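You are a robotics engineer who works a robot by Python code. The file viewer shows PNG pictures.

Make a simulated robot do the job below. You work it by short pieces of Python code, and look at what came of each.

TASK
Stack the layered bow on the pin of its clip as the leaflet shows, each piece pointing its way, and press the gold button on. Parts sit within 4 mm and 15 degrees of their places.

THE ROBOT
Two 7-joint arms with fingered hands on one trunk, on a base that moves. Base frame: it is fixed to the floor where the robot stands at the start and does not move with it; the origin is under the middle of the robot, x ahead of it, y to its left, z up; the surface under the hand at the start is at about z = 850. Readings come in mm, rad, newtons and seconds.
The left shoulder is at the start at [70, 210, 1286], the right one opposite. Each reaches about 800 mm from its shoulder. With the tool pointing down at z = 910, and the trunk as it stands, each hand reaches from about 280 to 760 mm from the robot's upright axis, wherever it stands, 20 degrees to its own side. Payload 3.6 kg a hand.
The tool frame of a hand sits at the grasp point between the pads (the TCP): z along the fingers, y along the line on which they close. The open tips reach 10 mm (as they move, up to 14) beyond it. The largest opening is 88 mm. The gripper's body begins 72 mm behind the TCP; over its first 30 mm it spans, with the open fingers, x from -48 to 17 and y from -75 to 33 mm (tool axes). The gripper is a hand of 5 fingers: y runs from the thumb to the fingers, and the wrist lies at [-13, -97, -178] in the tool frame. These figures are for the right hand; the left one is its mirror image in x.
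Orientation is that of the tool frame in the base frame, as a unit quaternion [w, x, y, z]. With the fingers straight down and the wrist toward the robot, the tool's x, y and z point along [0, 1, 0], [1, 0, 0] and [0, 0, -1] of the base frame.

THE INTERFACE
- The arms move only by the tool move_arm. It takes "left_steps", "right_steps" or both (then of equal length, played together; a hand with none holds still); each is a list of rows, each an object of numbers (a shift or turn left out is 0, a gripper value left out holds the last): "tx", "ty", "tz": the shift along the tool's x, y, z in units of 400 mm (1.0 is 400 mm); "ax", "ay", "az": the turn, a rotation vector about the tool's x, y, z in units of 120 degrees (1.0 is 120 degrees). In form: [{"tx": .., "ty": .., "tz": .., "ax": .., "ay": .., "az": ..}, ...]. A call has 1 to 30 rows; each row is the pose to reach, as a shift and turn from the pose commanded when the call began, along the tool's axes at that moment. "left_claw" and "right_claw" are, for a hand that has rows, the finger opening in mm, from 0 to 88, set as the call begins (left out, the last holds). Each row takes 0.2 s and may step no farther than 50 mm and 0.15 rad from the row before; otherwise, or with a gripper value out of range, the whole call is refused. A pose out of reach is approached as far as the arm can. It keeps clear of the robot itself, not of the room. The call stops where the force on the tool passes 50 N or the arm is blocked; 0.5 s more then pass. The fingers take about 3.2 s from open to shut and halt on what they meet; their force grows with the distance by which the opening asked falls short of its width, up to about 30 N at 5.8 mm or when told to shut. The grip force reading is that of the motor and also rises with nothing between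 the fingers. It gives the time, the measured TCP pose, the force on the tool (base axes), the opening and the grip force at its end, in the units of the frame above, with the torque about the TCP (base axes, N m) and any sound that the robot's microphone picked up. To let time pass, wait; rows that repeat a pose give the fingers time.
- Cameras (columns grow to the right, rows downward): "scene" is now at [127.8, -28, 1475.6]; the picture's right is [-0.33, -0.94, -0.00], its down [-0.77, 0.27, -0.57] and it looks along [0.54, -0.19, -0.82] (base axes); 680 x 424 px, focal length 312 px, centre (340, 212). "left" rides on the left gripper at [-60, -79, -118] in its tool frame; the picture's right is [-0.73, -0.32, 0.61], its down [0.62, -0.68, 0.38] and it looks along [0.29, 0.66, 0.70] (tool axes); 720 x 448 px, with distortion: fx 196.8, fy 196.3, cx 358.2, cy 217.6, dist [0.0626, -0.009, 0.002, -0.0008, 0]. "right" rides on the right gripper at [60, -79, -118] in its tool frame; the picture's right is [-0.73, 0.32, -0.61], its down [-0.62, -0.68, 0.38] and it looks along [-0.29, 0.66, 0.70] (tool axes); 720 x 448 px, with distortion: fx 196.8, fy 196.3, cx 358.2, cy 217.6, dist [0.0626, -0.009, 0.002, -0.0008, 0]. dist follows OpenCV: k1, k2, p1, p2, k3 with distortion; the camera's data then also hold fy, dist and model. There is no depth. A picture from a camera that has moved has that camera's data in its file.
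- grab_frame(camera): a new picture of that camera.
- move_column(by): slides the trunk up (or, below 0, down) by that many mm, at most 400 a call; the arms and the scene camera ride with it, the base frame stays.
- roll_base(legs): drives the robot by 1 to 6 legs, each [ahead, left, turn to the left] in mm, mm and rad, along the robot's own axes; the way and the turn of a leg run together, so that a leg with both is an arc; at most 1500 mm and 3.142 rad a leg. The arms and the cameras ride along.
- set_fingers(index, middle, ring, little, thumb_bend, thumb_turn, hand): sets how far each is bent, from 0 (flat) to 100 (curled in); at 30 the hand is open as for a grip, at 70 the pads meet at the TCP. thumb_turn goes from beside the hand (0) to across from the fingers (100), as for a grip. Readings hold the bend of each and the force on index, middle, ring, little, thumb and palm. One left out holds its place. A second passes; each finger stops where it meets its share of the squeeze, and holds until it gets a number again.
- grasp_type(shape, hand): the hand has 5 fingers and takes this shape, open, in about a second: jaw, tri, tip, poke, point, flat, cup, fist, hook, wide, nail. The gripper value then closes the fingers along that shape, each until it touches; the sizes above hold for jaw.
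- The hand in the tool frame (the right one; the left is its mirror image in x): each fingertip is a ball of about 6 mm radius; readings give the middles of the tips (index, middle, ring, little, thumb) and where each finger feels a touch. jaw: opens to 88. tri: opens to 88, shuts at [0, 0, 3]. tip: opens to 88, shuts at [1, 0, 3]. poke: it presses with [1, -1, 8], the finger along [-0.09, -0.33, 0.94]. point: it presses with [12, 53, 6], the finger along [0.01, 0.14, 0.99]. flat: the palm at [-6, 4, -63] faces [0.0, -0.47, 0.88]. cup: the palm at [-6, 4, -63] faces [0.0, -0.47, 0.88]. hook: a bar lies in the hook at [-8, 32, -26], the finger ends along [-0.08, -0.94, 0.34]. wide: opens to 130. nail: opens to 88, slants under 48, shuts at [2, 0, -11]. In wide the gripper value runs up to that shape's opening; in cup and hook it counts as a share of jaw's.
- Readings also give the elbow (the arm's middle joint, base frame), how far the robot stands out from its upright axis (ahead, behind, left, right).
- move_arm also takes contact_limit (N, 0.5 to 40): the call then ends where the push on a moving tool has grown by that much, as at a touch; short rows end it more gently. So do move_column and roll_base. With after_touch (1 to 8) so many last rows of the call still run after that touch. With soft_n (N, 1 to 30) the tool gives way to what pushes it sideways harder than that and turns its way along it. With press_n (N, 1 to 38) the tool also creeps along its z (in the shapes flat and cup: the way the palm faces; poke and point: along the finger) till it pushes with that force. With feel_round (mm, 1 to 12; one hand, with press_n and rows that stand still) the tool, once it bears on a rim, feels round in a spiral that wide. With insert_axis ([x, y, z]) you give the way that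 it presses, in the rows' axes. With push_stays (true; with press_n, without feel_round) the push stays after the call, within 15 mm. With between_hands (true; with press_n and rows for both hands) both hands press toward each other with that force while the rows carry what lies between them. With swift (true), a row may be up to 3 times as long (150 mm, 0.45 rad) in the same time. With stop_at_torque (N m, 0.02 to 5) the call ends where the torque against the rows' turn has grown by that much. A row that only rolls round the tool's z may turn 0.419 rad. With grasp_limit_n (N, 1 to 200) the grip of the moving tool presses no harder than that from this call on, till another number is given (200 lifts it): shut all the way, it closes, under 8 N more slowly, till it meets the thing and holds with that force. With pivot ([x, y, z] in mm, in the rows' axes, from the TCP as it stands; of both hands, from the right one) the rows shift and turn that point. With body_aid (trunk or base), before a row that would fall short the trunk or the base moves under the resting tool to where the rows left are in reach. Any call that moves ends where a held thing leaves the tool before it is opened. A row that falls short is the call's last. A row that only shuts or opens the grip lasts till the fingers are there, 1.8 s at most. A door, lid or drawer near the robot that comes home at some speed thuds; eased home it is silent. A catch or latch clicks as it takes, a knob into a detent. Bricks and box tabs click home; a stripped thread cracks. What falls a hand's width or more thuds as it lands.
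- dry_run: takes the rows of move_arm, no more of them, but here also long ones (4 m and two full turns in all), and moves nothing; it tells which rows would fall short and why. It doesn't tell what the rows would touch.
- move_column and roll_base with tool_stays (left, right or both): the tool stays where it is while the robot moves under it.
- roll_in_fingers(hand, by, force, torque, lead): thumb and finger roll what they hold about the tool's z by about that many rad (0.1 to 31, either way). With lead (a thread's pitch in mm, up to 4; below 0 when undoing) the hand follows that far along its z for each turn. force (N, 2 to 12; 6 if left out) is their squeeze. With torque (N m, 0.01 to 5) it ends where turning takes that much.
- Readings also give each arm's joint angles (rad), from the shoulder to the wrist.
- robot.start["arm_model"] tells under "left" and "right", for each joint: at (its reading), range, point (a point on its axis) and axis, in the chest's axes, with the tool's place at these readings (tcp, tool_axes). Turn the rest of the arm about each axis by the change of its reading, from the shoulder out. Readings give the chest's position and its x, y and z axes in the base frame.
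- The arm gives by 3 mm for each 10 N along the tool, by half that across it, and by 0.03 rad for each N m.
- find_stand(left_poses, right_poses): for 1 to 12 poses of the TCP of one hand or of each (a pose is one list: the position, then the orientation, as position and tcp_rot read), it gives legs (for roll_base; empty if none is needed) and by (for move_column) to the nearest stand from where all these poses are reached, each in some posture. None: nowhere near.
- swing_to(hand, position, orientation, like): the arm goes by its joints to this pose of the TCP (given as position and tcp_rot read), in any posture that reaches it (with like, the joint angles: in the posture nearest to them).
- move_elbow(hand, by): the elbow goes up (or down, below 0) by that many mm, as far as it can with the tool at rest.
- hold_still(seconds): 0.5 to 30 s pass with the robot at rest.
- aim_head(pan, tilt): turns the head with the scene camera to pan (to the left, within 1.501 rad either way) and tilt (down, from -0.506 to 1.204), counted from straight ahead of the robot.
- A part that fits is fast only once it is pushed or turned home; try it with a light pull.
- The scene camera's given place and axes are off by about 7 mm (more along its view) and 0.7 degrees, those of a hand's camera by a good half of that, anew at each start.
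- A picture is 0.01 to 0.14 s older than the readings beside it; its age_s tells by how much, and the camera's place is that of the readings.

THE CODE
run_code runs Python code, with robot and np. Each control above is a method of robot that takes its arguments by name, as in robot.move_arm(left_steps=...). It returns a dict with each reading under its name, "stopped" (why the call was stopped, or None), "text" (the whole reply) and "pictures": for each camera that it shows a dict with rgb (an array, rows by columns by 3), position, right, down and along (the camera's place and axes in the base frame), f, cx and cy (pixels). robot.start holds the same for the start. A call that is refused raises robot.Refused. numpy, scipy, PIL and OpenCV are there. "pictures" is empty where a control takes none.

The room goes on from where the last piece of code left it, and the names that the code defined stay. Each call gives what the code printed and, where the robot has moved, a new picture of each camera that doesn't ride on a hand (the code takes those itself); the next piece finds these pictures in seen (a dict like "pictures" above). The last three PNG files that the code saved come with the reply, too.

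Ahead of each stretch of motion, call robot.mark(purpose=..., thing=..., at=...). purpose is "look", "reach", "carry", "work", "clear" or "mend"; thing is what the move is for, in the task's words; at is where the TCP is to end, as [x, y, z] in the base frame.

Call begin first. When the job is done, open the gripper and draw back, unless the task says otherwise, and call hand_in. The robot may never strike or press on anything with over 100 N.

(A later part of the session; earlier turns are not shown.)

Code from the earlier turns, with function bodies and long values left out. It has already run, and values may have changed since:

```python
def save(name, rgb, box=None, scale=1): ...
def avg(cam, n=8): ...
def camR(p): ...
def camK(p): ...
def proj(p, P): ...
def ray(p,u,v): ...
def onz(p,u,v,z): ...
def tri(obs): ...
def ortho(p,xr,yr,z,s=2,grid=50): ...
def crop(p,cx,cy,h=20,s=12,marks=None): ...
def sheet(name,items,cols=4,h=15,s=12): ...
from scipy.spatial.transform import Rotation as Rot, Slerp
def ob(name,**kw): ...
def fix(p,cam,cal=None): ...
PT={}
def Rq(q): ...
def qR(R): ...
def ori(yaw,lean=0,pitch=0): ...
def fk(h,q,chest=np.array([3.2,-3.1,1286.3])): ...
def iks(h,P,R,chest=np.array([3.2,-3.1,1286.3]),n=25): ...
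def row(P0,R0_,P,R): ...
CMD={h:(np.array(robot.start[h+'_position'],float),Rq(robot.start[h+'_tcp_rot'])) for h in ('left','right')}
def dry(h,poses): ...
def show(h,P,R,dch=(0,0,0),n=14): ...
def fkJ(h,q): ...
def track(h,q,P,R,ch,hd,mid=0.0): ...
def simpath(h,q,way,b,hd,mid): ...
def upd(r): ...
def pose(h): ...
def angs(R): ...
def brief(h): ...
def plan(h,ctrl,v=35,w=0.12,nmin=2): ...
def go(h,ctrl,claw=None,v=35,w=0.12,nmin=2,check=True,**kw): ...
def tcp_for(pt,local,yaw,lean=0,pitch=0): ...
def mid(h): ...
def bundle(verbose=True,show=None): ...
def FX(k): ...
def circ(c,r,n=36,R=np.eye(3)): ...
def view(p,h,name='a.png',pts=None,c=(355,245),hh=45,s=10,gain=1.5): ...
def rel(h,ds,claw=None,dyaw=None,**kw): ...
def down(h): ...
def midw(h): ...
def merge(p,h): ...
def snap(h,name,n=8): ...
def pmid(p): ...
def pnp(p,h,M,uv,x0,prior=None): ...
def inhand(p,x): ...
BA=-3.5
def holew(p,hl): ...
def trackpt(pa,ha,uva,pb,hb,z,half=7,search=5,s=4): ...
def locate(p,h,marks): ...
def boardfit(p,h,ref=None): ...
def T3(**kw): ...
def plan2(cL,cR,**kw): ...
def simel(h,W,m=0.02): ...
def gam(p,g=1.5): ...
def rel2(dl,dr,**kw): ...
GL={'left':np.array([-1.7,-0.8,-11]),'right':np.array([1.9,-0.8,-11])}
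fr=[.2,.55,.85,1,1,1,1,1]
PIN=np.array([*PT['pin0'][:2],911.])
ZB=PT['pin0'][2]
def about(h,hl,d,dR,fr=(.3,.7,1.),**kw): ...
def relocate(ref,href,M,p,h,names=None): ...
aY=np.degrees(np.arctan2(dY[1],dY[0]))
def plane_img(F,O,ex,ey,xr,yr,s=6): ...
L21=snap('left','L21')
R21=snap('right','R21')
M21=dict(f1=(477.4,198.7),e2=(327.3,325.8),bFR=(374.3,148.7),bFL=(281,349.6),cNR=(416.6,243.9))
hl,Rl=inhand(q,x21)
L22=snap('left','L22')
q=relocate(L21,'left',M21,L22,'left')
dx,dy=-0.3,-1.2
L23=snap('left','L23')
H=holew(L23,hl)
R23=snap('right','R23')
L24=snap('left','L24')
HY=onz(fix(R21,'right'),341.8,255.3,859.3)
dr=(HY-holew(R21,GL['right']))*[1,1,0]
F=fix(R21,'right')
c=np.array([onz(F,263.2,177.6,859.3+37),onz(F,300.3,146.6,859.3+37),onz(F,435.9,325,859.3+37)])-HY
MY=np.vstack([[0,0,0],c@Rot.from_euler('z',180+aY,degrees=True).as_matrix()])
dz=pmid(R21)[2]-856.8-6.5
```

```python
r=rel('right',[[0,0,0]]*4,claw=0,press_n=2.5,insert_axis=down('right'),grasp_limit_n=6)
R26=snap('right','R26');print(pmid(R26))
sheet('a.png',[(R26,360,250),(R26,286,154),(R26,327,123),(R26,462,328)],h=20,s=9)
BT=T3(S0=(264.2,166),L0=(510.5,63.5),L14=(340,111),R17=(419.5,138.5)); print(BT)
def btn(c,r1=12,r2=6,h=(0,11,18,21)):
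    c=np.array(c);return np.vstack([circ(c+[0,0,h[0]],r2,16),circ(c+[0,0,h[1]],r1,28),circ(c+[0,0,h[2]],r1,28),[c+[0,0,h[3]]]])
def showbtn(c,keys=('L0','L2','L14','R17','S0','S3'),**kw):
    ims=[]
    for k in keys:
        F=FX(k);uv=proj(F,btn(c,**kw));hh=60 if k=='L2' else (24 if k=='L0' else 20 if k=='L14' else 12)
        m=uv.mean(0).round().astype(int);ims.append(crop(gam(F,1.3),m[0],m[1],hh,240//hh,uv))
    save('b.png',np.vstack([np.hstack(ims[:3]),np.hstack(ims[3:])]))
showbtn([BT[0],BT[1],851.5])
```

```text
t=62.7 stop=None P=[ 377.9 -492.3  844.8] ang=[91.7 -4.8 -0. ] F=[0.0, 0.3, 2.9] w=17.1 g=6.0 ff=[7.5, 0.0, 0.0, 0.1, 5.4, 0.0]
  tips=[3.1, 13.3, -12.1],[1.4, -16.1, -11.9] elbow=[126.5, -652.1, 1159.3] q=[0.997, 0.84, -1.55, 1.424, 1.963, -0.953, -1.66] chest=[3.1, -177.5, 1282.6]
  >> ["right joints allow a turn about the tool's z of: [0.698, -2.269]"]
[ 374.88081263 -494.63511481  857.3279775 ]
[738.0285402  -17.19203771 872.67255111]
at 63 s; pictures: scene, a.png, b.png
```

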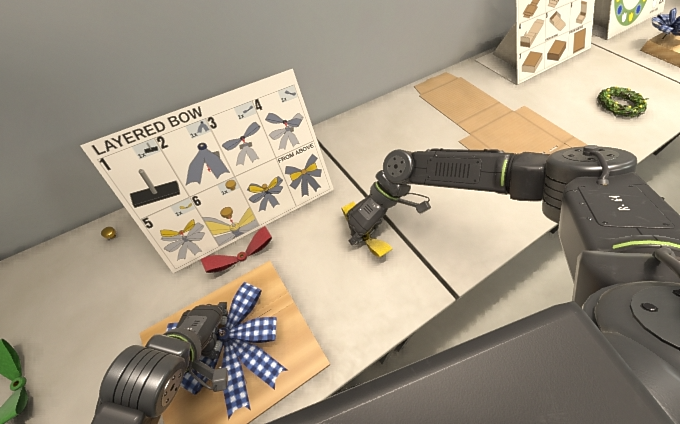

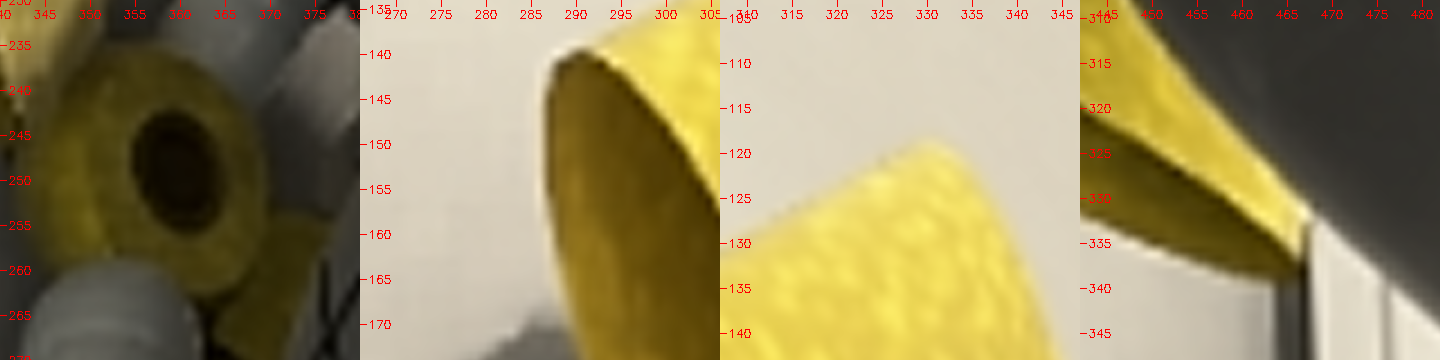

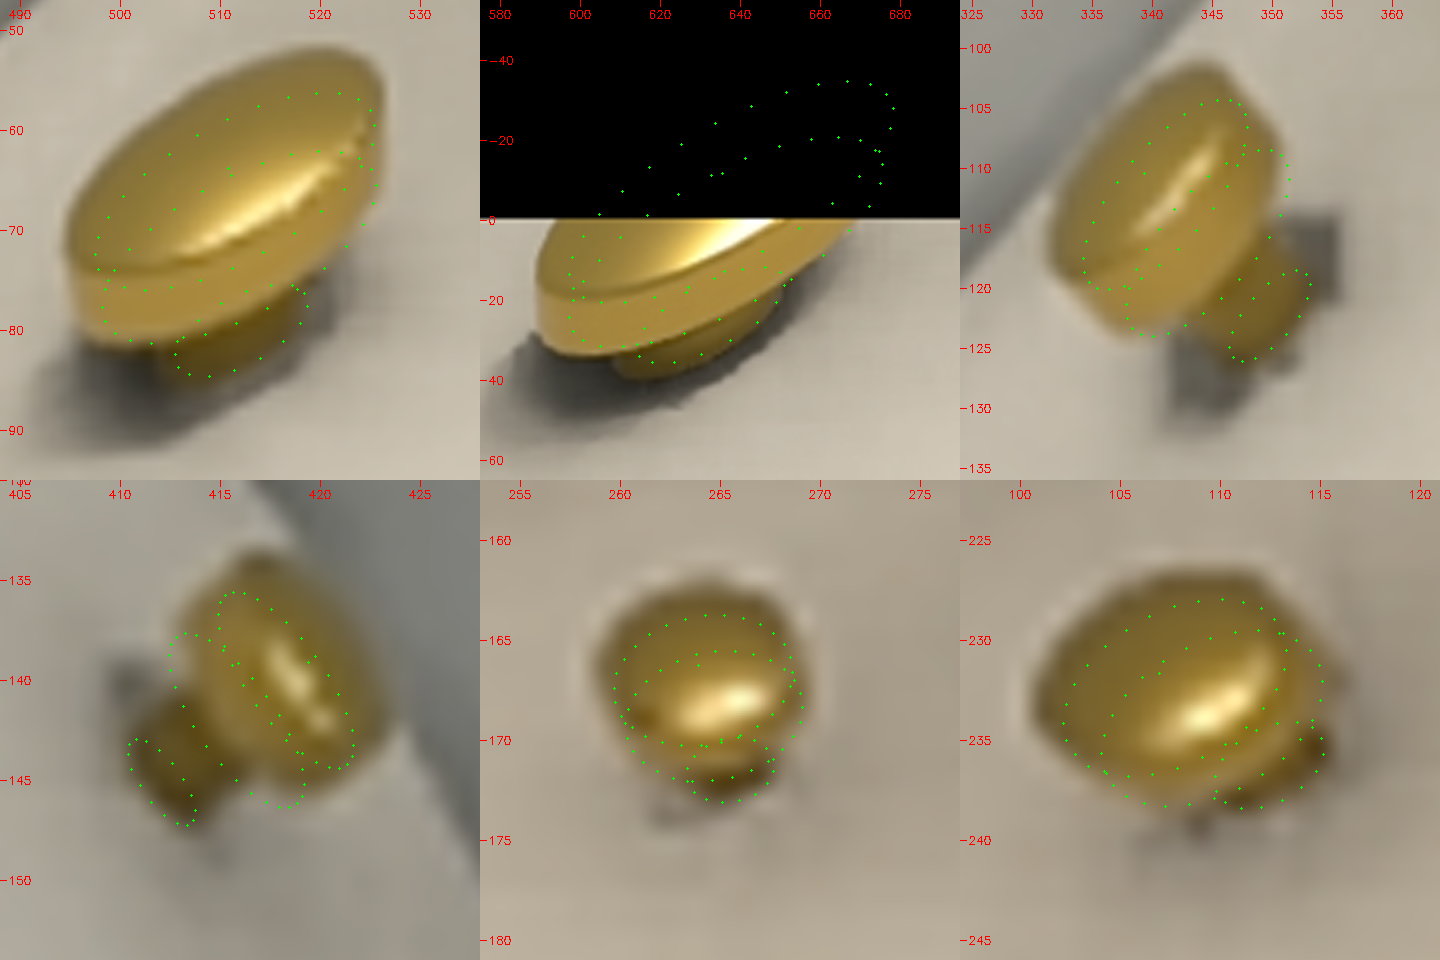

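```python
showbtn([738.2,-16.7,851.5],r1=14,r2=7,h=(0,14,22,25))
x26=pnp(R26,'right',MY,np.array([(359.6,249),(289,139.8),(330,118.3),(466.8,339)]),np.r_[pmid(R26),180,0,0])
hr,Rr=inhand(R26,x26);print(hr)
Rt=Rot.from_euler('z',90+BA,degrees=True).as_matrix()@Rr.T; at=angs(Rt); print(at)
at[2]=0
Pt=np.r_[PIN[:2],932]-ori(*at)@hr
P0,R0_=pose('right');a=angs(R0_)
cR=[[*(P0+[0,0,72]),*a],[*(P0+[-5,80,92]),a[0]-20,a[1],0],[*Pt,*at]]
BT=np.array([738.2,-16.7,851.5])
yBt=-25
PBt=tcp_for([*BT[:2],895],GL['left'],yBt,0)
P1,R1_=pose('left');b=angs(R1_)
cL=[[*(P1+[0,0,55]),*b],[*(P1+[40,70,62]),b[0],0,0],[600,5,935,yBt,0,0],[*PBt,yBt,0,0]]
(rl,WL),(rr,WR)=plan2(cL,cR,v=34,w=0.11); print(len(rl),len(rr)); d=robot.dry_run(left_steps=rl,right_steps=rr);print(d['text'])
simel('left',WL);simel('right',WR)
print((WR[:5,:3]-P0).round(1),(WL[:,:3]).round(0).tolist())
CMD['left']=pose('left'); dry('left',[(PBt,ori(yBt)),(PBt-[0,0,26],ori(yBt))]);
print(T3(R17=(613.5,66.5),L21=(35.5,160.5),S0=(286,84.5)))
```

```text
pose [ 3.740e+02 -4.948e+02  8.593e+02  1.758e+02 -4.000e-01  1.000e-01] res [ 0.5  0.2  0.2 -0.4 -0.8  0.1 -0.6  0.1]  hole-mid [-0.8 -0.2  1.9]
[  2.91911511  -1.54005795 -13.99276077]
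[ 2.36520936 -5.3442881  -0.07287246]
18 18
every row is in reach
left fingertips at the last pose, as now bent (base frame): [[757.0, -26.0, 896.0], [740.0, -9.0, 926.0], [743.0, 5.0, 932.0], [746.0, 14.0, 938.0], [720.0, -9.0, 897.0]]
right fingertips at the last pose, as now bent (base frame): [[373.0, -139.0, 927.0], [357.0, -146.0, 964.0], [355.0, -159.0, 971.0], [355.0, -168.0, 977.0], [344.0, -141.0, 928.0]]
[(112, 158, 1015, 0), (120, 161, 1017, 0), (137, 166, 1020, 14), (137, 192, 1038, 0), (147, 205, 1049, 0), (160, 212, 1056, 0), (175, 214, 1061, 0), (191, 213, 1064, 0), (208, 210, 1066, 0), (225, 204, 1068, 0), (243, 195, 1068, 0), (262, 183, 1069, 0), (282, 168, 1070, 0), (301, 151, 1072, 0), (322, 130, 1077, 0), (345, 107, 1086, 0), (361, 88, 1096, 0), (370, 77, 1103, 0)] [ 0.76  0.51 -0.38  0.82  0.81 -0.88 -0.31]
[(124, -654, 1164, 0), (120, -661, 1174, 0), (113, -669, 1188, 0), (110, -672, 1195, 0), (112, -672, 1196, 0), (118, -669, 1195, 0), (125, -664, 1189, 0), (132, -656, 1175, 0), (139, -643, 1155, 0), (148, -626, 1135, 0), (158, -606, 1117, 0), (169, -582, 1099, 0), (179, -554, 1084, 0), (247, -533, 1150, 0), (283, -489, 1189, 0), (306, -436, 1228, 0), (311, -402, 1245, 0), (311, -387, 1250, 0)] [ 1.51 -0.25 -2.16  1.85  0.73 -1.36  2.04]
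[[-0.   0.3 11. ]
 [-0.2  2.7 33. ]
 [-0.9 14.2 63.8]
 [-2.4 37.8 81.4]
 [-3.7 62.1 84.7]] [[360.0, -135.0, 893.0], [362.0, -132.0, 912.0], [370.0, -117.0, 935.0], [385.0, -93.0, 942.0], [407.0, -74.0, 943.0], [432.0, -59.0, 943.0], [459.0, -46.0, 942.0], [486.0, -35.0, 941.0], [514.0, -26.0, 939.0], [542.0, -18.0, 936.0], [571.0, -13.0, 932.0], [599.0, -10.0, 926.0], [628.0, -8.0, 919.0], [656.0, -8.0, 911.0], [684.0, -9.0, 903.0], [712.0, -12.0, 894.0], [731.0, -14.0, 887.0], [740.0, -15.0, 884.0]]
every row is in reach
left fingertips at the last pose, as now bent (base frame): [[758.0, -27.0, 870.0], [740.0, -10.0, 900.0], [743.0, 4.0, 906.0], [746.0, 14.0, 912.0], [720.0, -9.0, 871.0]]
[ 705.59097612 -108.43383335 1115.5383141 ]
at 63 s; pictures: scene, b.png
```

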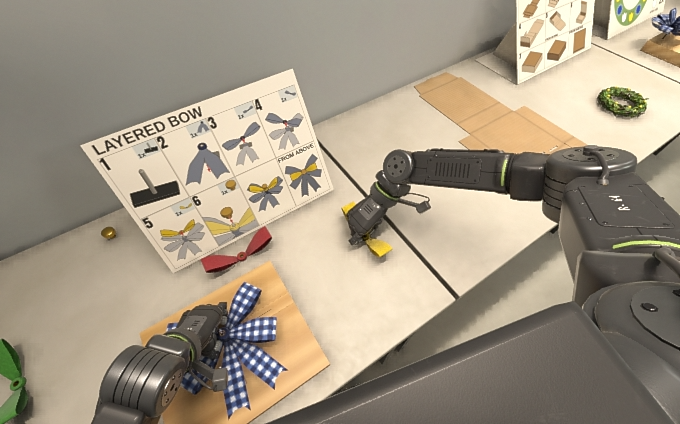

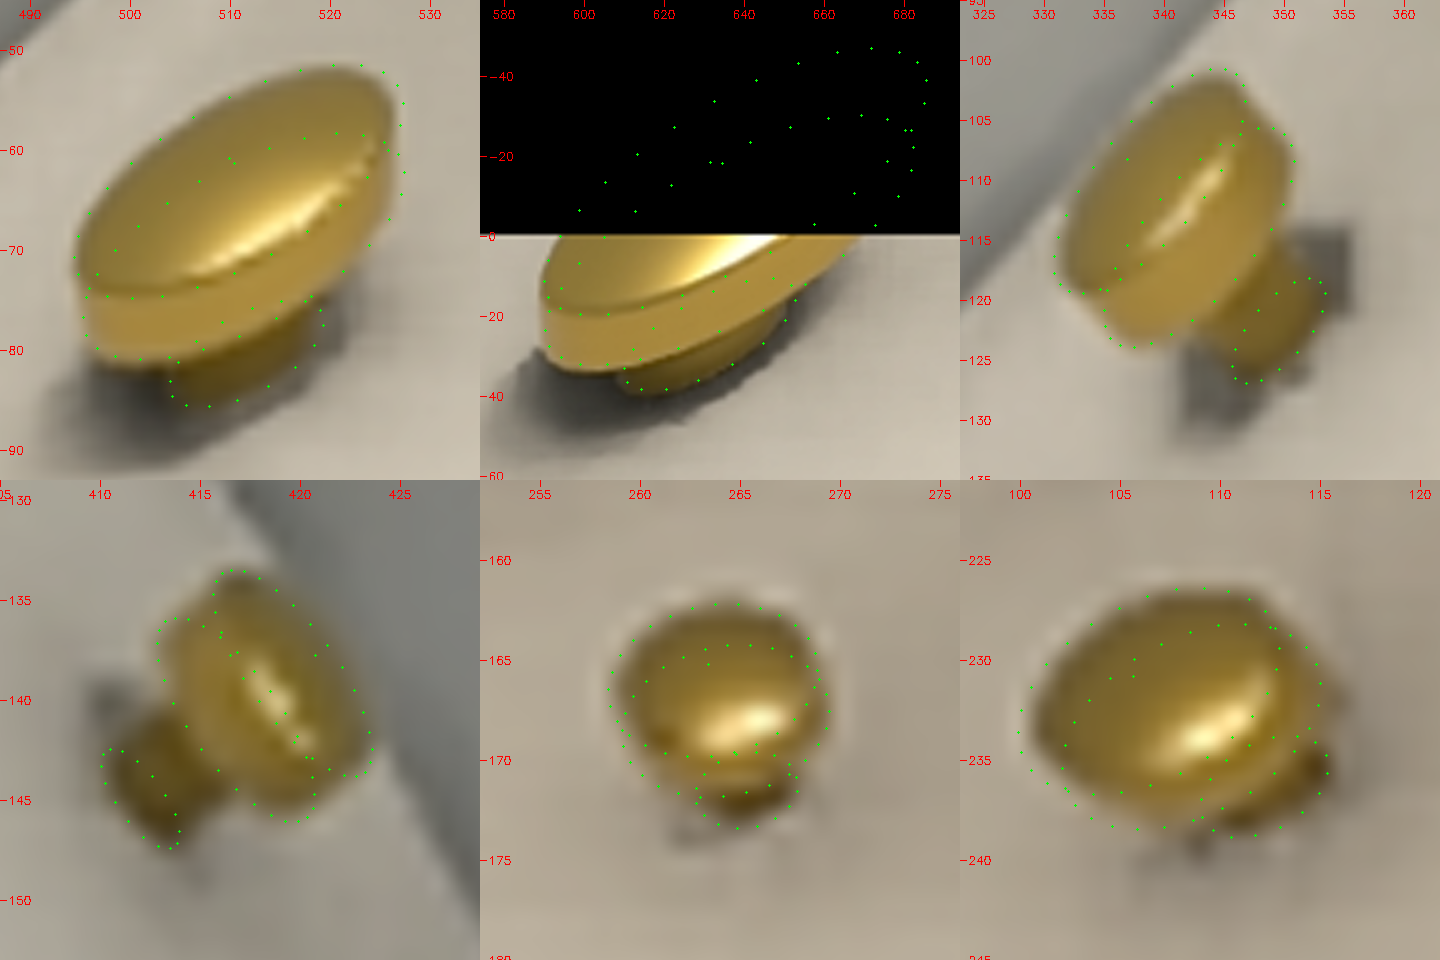

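```python
cR=[[*(P0+[0,0,78]),*a],[*(P0+[-5,90,108]),a[0]-32,a[1],0],[*Pt,*at]]
(rl,WL),(rr,WR)=plan2(cL,cR,v=32,w=0.105); d=robot.dry_run(left_steps=rl,right_steps=rr);print(len(rl),d['text'][:200])
if 'every row is in reach' in d['text']:
    robot.mark(purpose='carry',thing='yellow loop',at=Pt.round().tolist())
    r=upd(robot.move_arm(left_steps=rl,right_steps=rr,left_claw=41)); brief('left');brief('right')
    L27=snap('left','L27');R27=snap('right','R27');S27=snap('scene','S27')
    BK=dict(r1=14,r2=7,h=(0,14,22.5,25))
    save('a.png',np.hstack([view(L27,'left',None,pts=btn(BT,**BK),c=(365,252),hh=36,s=10),view(R27,'right',None,pts=[PIN,PT['pin0']],c=(348,255),hh=36,s=10)]))
    save('b.png',R27['rgb'],None,2)
```

```text
19 every row is in reach
left fingertips at the last pose, as now bent (base frame): [[757.0, -26.0, 896.0], [740.0, -9.0, 926.0], [743.0, 5.0, 932.0], [746.0, 14.0, 938.0], [720.0, -9.0, 897.0]]
right f
t=68.0 stop=None P=[738.3 -17.5 887.2] ang=[-25.2   0.2  -0.4] F=[0.1, -0.1, -0.2] w=40.9 g=0.2 ff=[0.0, 0.0, 0.0, 0.2, 0.0, 0.1]
  tips=[-0.4, 27.3, -9.7],[0.8, -28.6, -10.8] elbow=[364.6, 80.4, 1097.6] q=[0.724, 0.527, -0.365, 0.894, 0.789, -0.906, -0.274] chest=[5.5, -174.3, 1282.3]
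t=68.0 stop=None P=[ 360.4 -144.2  919.1] ang=[ 2.2 -5.6 -0.1] F=[-0.1, -0.5, -0.1] w=16.9 g=5.8 ff=[5.4, 0.0, 0.1, 0.0, 5.4, 0.0]
  tips=[2.0, 13.4, -10.9],[1.5, -16.3, -11.2] elbow=[312.1, -398.0, 1241.8] q=[1.473, -0.227, -2.129, 1.864, 0.695, -1.417, 2.009] chest=[5.5, -174.3, 1282.3]
at 68 s; pictures: scene, a.png, b.png
```

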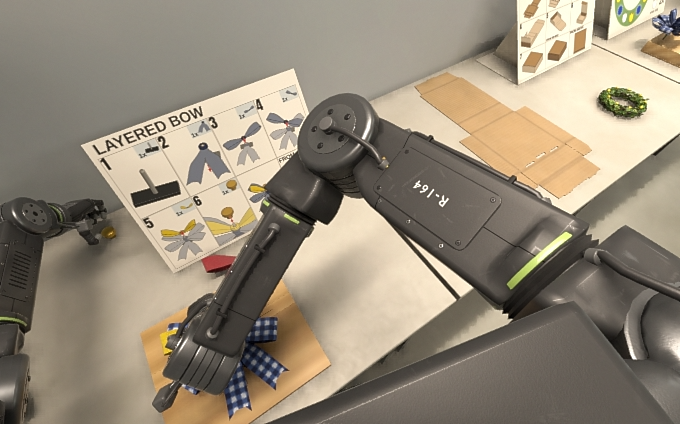

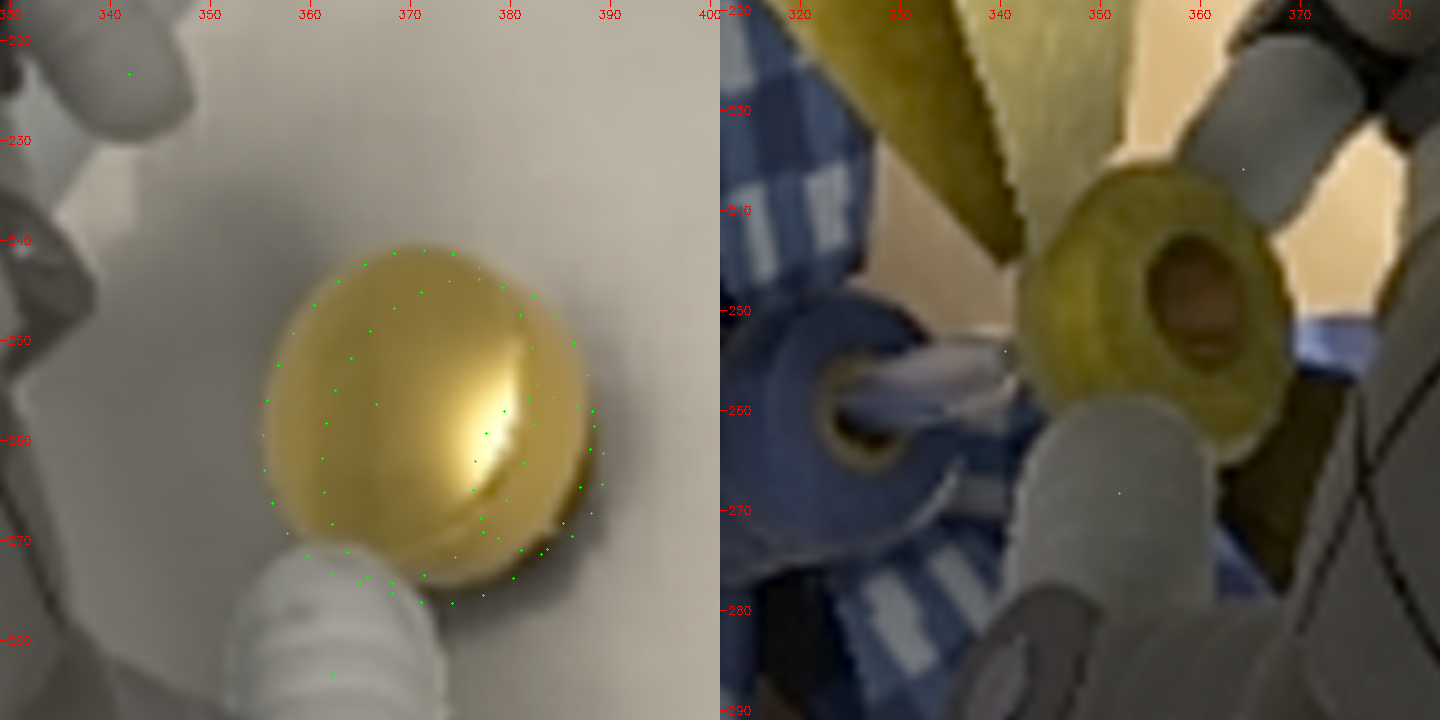

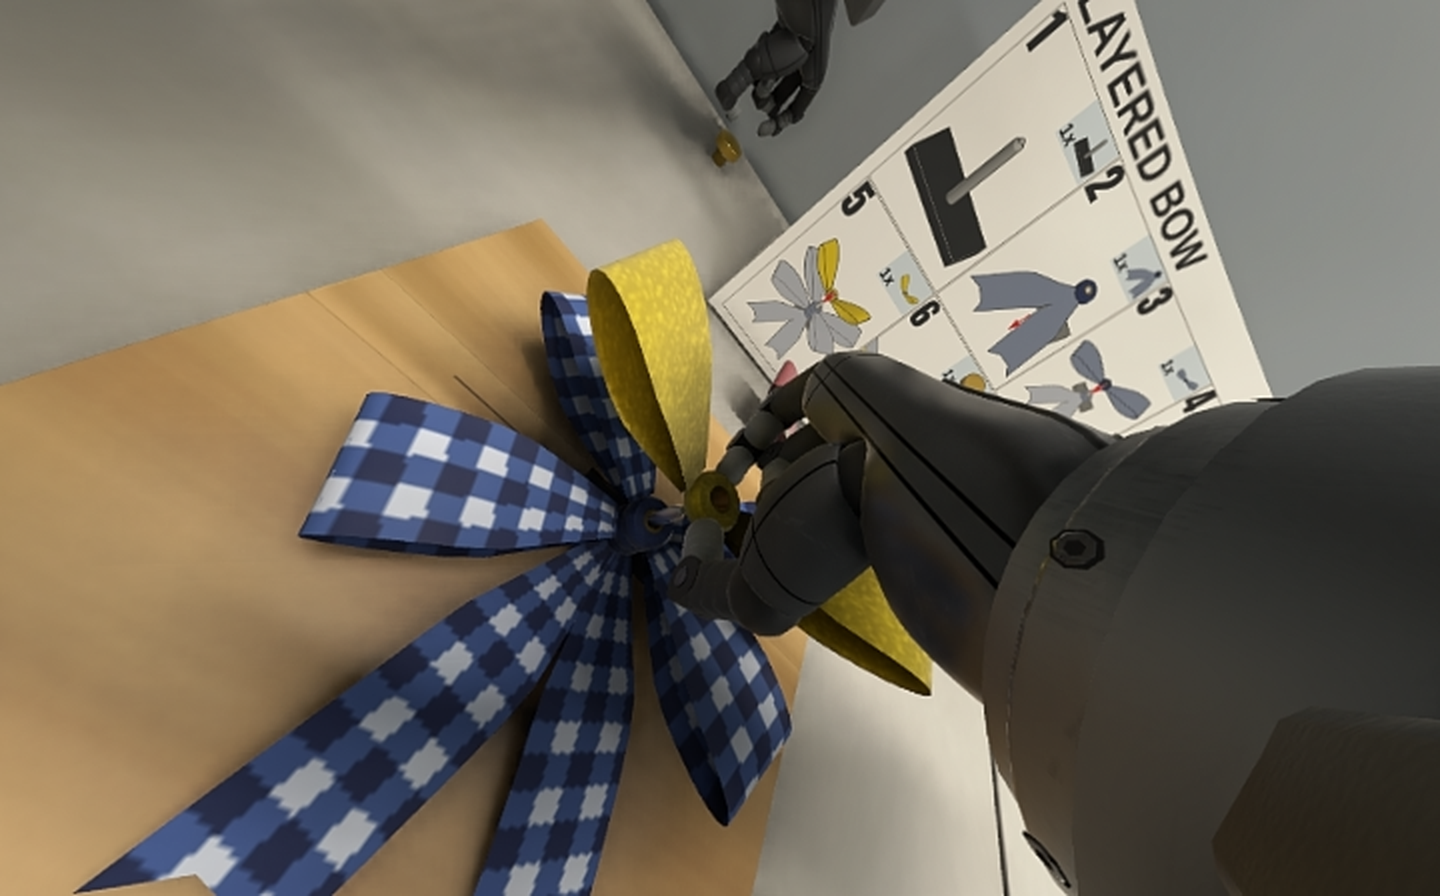

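```python
G=gam(R27)
sheet('a.png',[(G,360,249),(G,296,136),(G,339,120),(G,464,346),(G,227,188),(G,270,110),(G,361,152),(G,333,259),(G,150,268),(G,185,196),(G,272,147),(G,362,412)])
```

```text
at 68 s; pictures: a.png
```

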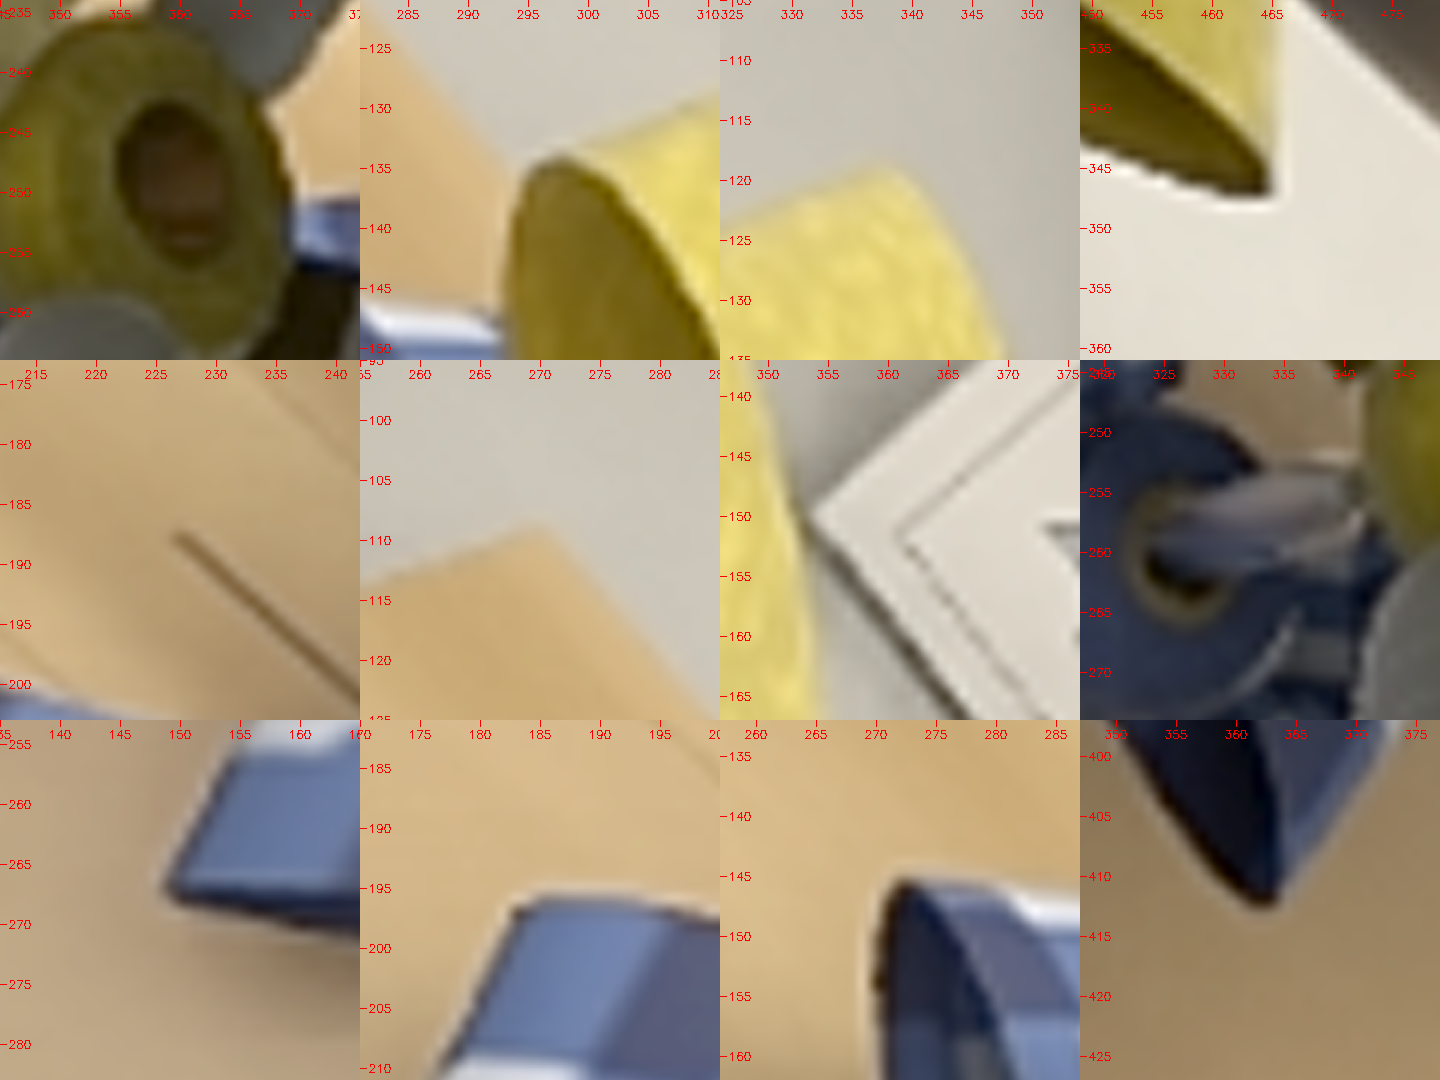

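```python
M27=dict(e3=(226.5,187.5),bFL=(270.2,108.3),lL=(360.5,151.9))
q=locate(R27,'right',M27);F=fix(q,'right')
x27=pnp(q,'right',MY,np.array([(359.6,249.2),(296.3,134.3),(337.8,118.8),(464.8,347)]),np.r_[pmid(q),86,0,0])
hr,Rr=inhand(q,x27);print(hr,'offset',PIN[:2]-x27[:2])
print([(z,proj(F,[*PIN[:2],z])[0].round(1)) for z in (888,890,900,908,910,912)])
def ang(v): return np.degrees(np.arctan2(v[1],v[0])).round(1)
e=(onz(F,148.7,267.3,892)+onz(F,183,196,892))/2; print('loop1',ang(e-PIN),np.linalg.norm((e-PIN)[:2]))
print('loop2',ang(onz(F,271.7,145.3,900)-onz(F,362.7,412.7,900)))
Rt=Rot.from_euler('z',90+BA,degrees=True).as_matrix()@Rr.T; print(angs(Rt),angs(q['R']))
```

```text
shift [ 0.3  0.2 -0.5] [-0.01  0.    0.06] res [ 0.   0.   0.   0.1 -0.1 -0.2]
pose [ 3.593e+02 -1.402e+02  9.315e+02  8.210e+01 -0.000e+00  1.000e-01] res [ 0.6  0.2  0.5 -0.5 -1.3  0.  -0.7  0.2]  hole-mid [0.1 1.1 2.4]
[  2.58515192  -1.30375931 -13.49902574] offset [-0.57188162  1.36719357]
[(888, array([324.7, 259.8])), (890, array([326. , 259.4])), (900, array([332.8, 257.1])), (908, array([338.6, 255.2])), (910, array([340.2, 254.7])), (912, array([341.7, 254.2]))]
loop1 118.0 100.03157204395305
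loop2 56.7
[ 6.59870826 -5.64719052 -0.16555499] [ 2.24018377 -5.5973937  -0.11147757]
at 68 s; pictures: none, as the robot has not moved
```

```python
r=about('right',hr,[-0.3,1.0,-9],[0,0,np.radians(4.0)])
R28=snap('right','R28')
mk={n:trackpt(R27,'right',M27[n],R28,'right',PT[n][2],half=6,search=4) for n in M27};print(mk)
q=locate(R28,'right',{n:v[0] for n,v in mk.items() if v[1]>.7});H=holew(q,hr);print(H,PIN[:2]-H[:2])
view(q,'right',pts=[np.r_[H[:2],z] for z in (H[2],910,900,890)],c=(346,255),hh=28,s=15,gain=1.8);
```

```text
t=69.2 stop=None P=[ 359.4 -143.   908.1] ang=[ 6.2 -5.2 -0.2] F=[0.2, -0.2, -0.4] w=16.9 g=5.9 ff=[5.3, 0.1, 0.0, 0.1, 5.3, 0.1]
  tips=[2.0, 13.4, -10.9],[1.5, -16.3, -11.2] elbow=[306.7, -408.0, 1215.9] q=[1.396, -0.18, -2.117, 1.857, 0.599, -1.405, 1.913] chest=[4.8, -175.2, 1282.7]
{'e3': (array([238.19267691, 179.07594876]), np.float32(0.95445335)), 'bFL': (array([285.5962019, 106.8851892]), np.float32(0.9345895)), 'lL': (array([371.43022871, 155.63589242]), np.float32(0.8810154))}
shift [ 1.8 -0.2 -0.6] [-0.03  0.    0.05] res [ 0.1 -0.   0.1  0.2 -0.2 -0.3]
[ 359.29651223 -139.47583939  920.68912083] [-0.60887815  0.6641226 ]
at 69 s; pictures: scene, a.png
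```

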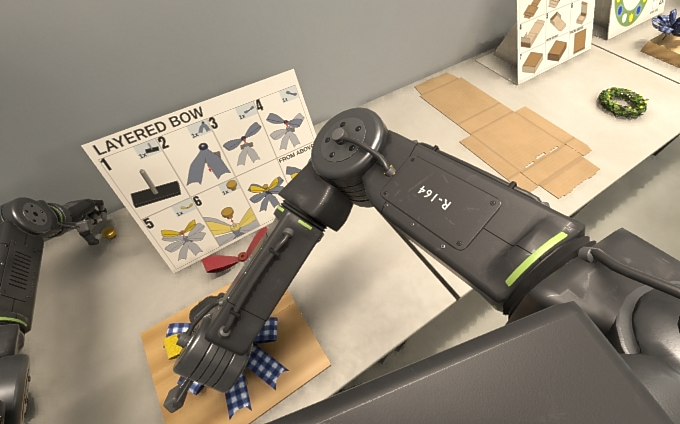

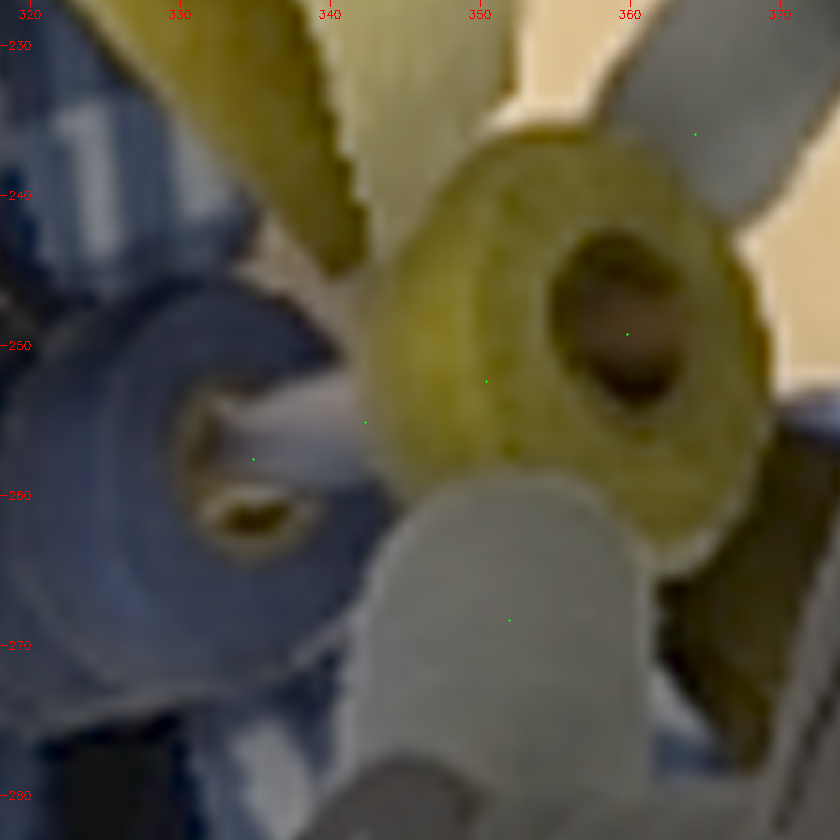

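```python
dx,dy=-0.2,0.2
robot.mark(purpose='carry',thing='yellow loop',at=(pose('right')[0]+[dx,dy,-20]).round().tolist())
r=rel('right',[[dx,dy,-z] for z in (1,3,5,7,9.5,13,17,20)],contact_limit=2.0)
R29=snap('right','R29'); H=holew(R29,hr); print(H)
view(R29,'right',pts=[np.r_[H[:2],z] for z in (H[2],910,889)],c=(352,252),hh=32,s=13,gain=1.8);
save('b.png',R29['rgb'],None,2)
```

```text
t=71.3 stop=None P=[ 359.6 -142.   886.7] ang=[ 6.2 -5.2 -0.2] F=[0.0, -0.3, -0.1] w=16.9 g=5.9 ff=[5.5, 0.0, 0.0, 0.0, 5.5, 0.0]
  tips=[2.0, 13.4, -10.9],[1.5, -16.3, -11.2] elbow=[296.2, -413.1, 1188.1] q=[1.3, -0.157, -2.108, 1.81, 0.524, -1.415, 1.862] chest=[4.6, -175.5, 1282.0]
  >> ["right joints allow a turn about the tool's z of: [0.349, -1.396]"]
[ 357.71887164 -138.72185723  900.14640876]
at 71 s; pictures: scene, a.png, b.png
```

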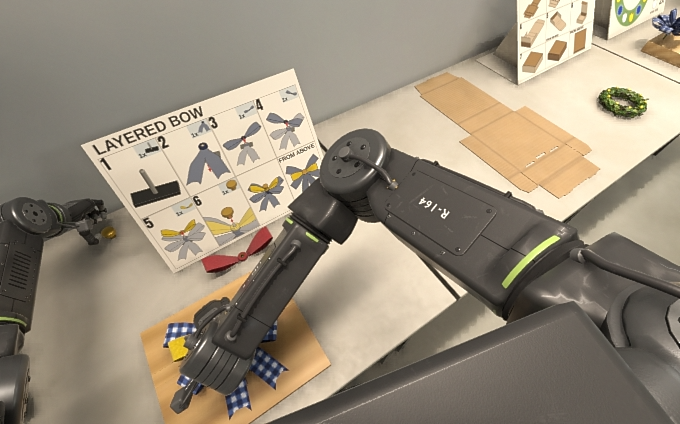

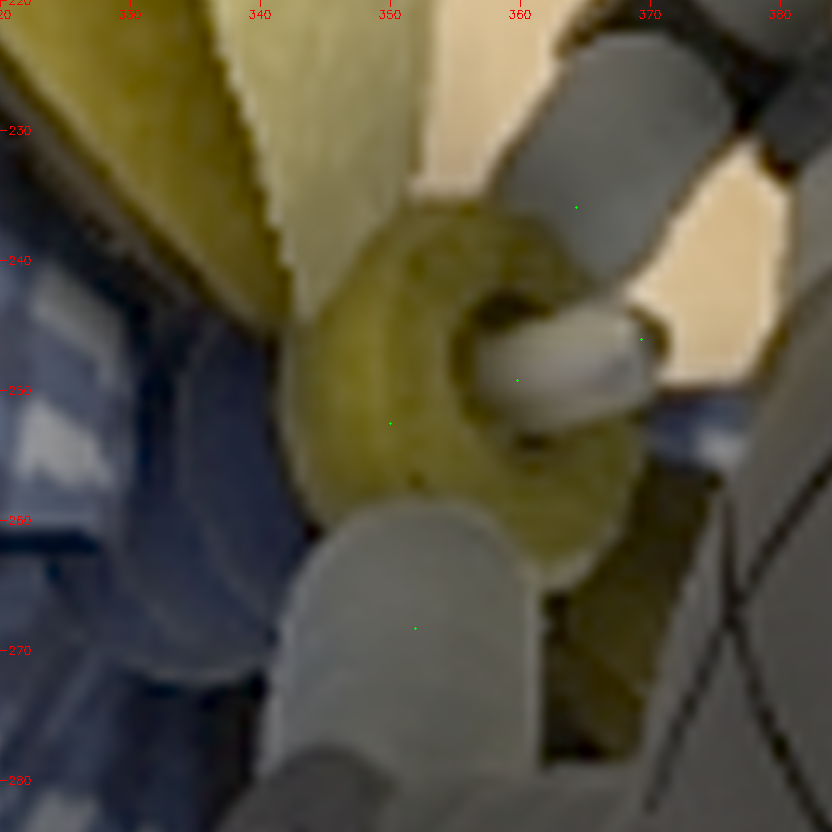

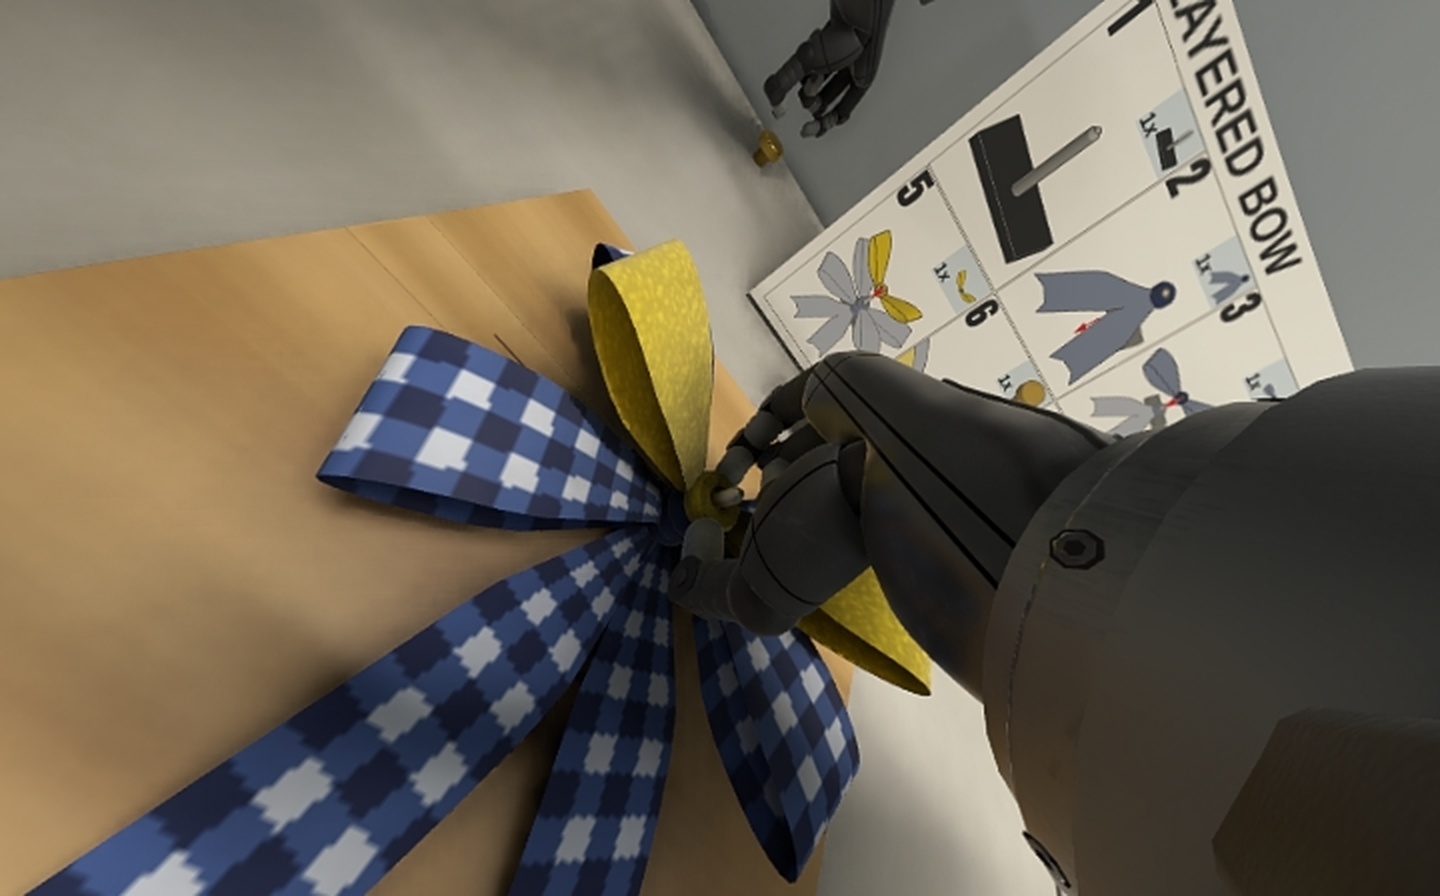

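```python
F=fix(L27,'left')
uv=proj(F,BT+[0,0,18])[0]+[-0.3,-0.9]
B27=onz(F,*uv,BT[2]+18)
GB=np.array([-1.3,-0.8,-11])
dl=np.r_[B27[:2],870.3]-holew(L27,GB); print(B27,pmid(L27),dl)
f4=[.15,.5,.85,1]
robot.mark(purpose='reach',thing='gold button',at=(pose('left')[0]+dl).round().tolist())
r=rel2([dl*[min(1,2*f),min(1,2*f),f] for f in f4],[[0,0,-1],[0,0,-1],[0,0,-1],[0,0,0]],right_claw=30)
L30=snap('left','L30');R30=snap('right','R30');print(pmid(L30))
g=holew(L30,GB)
save('a.png',np.hstack([view(L30,'left',None,pts=btn(g-[0,0,18.8],**BK),c=(352,250),hh=36,s=10),view(R30,'right',None,pts=[PIN],c=(355,250),hh=36,s=10,gain=1.8)]))
save('b.png',R30['rgb'],None,2)
save('c.png',crop(gam(R30),392,70,24,18))
```

```text
[738.95730075 -17.15110832 869.5       ] [737.91089806 -16.89647917 897.21797985] [  1.82638369   1.03817322 -27.6631588 ]
t=72.8 stop=None P=[741.5 -15.8 858.7] ang=[-25.3   0.   -0.4] F=[-0.5, -0.2, 0.7] w=40.9 g=0.0 ff=[0.0, 0.0, 0.0, 0.0, 0.0, 0.0]
  tips=[-0.4, 27.3, -9.7],[0.8, -28.6, -10.8] elbow=[370.7, 66.8, 1100.3] q=[0.763, 0.476, -0.363, 0.721, 0.822, -0.812, -0.382] chest=[4.6, -175.7, 1282.0]
t=72.8 stop=None P=[ 358.9 -142.3  886.6] ang=[ 6.2 -5.2 -0.2] F=[0.2, 0.1, -0.2] w=29.4 g=0.0 ff=[0.0, 0.0, 0.1, 0.0, 0.0, 0.0]
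  tips=[2.0, 21.7, -10.2],[1.5, -22.4, -12.0] elbow=[298.3, -411.9, 1185.2] q=[1.3, -0.155, -2.11, 1.81, 0.522, -1.414, 1.862] chest=[4.6, -175.7, 1282.0]
[740.73425779 -15.76388708 868.52651467]
at 73 s; pictures: scene, a.png, b.png, c.png
```

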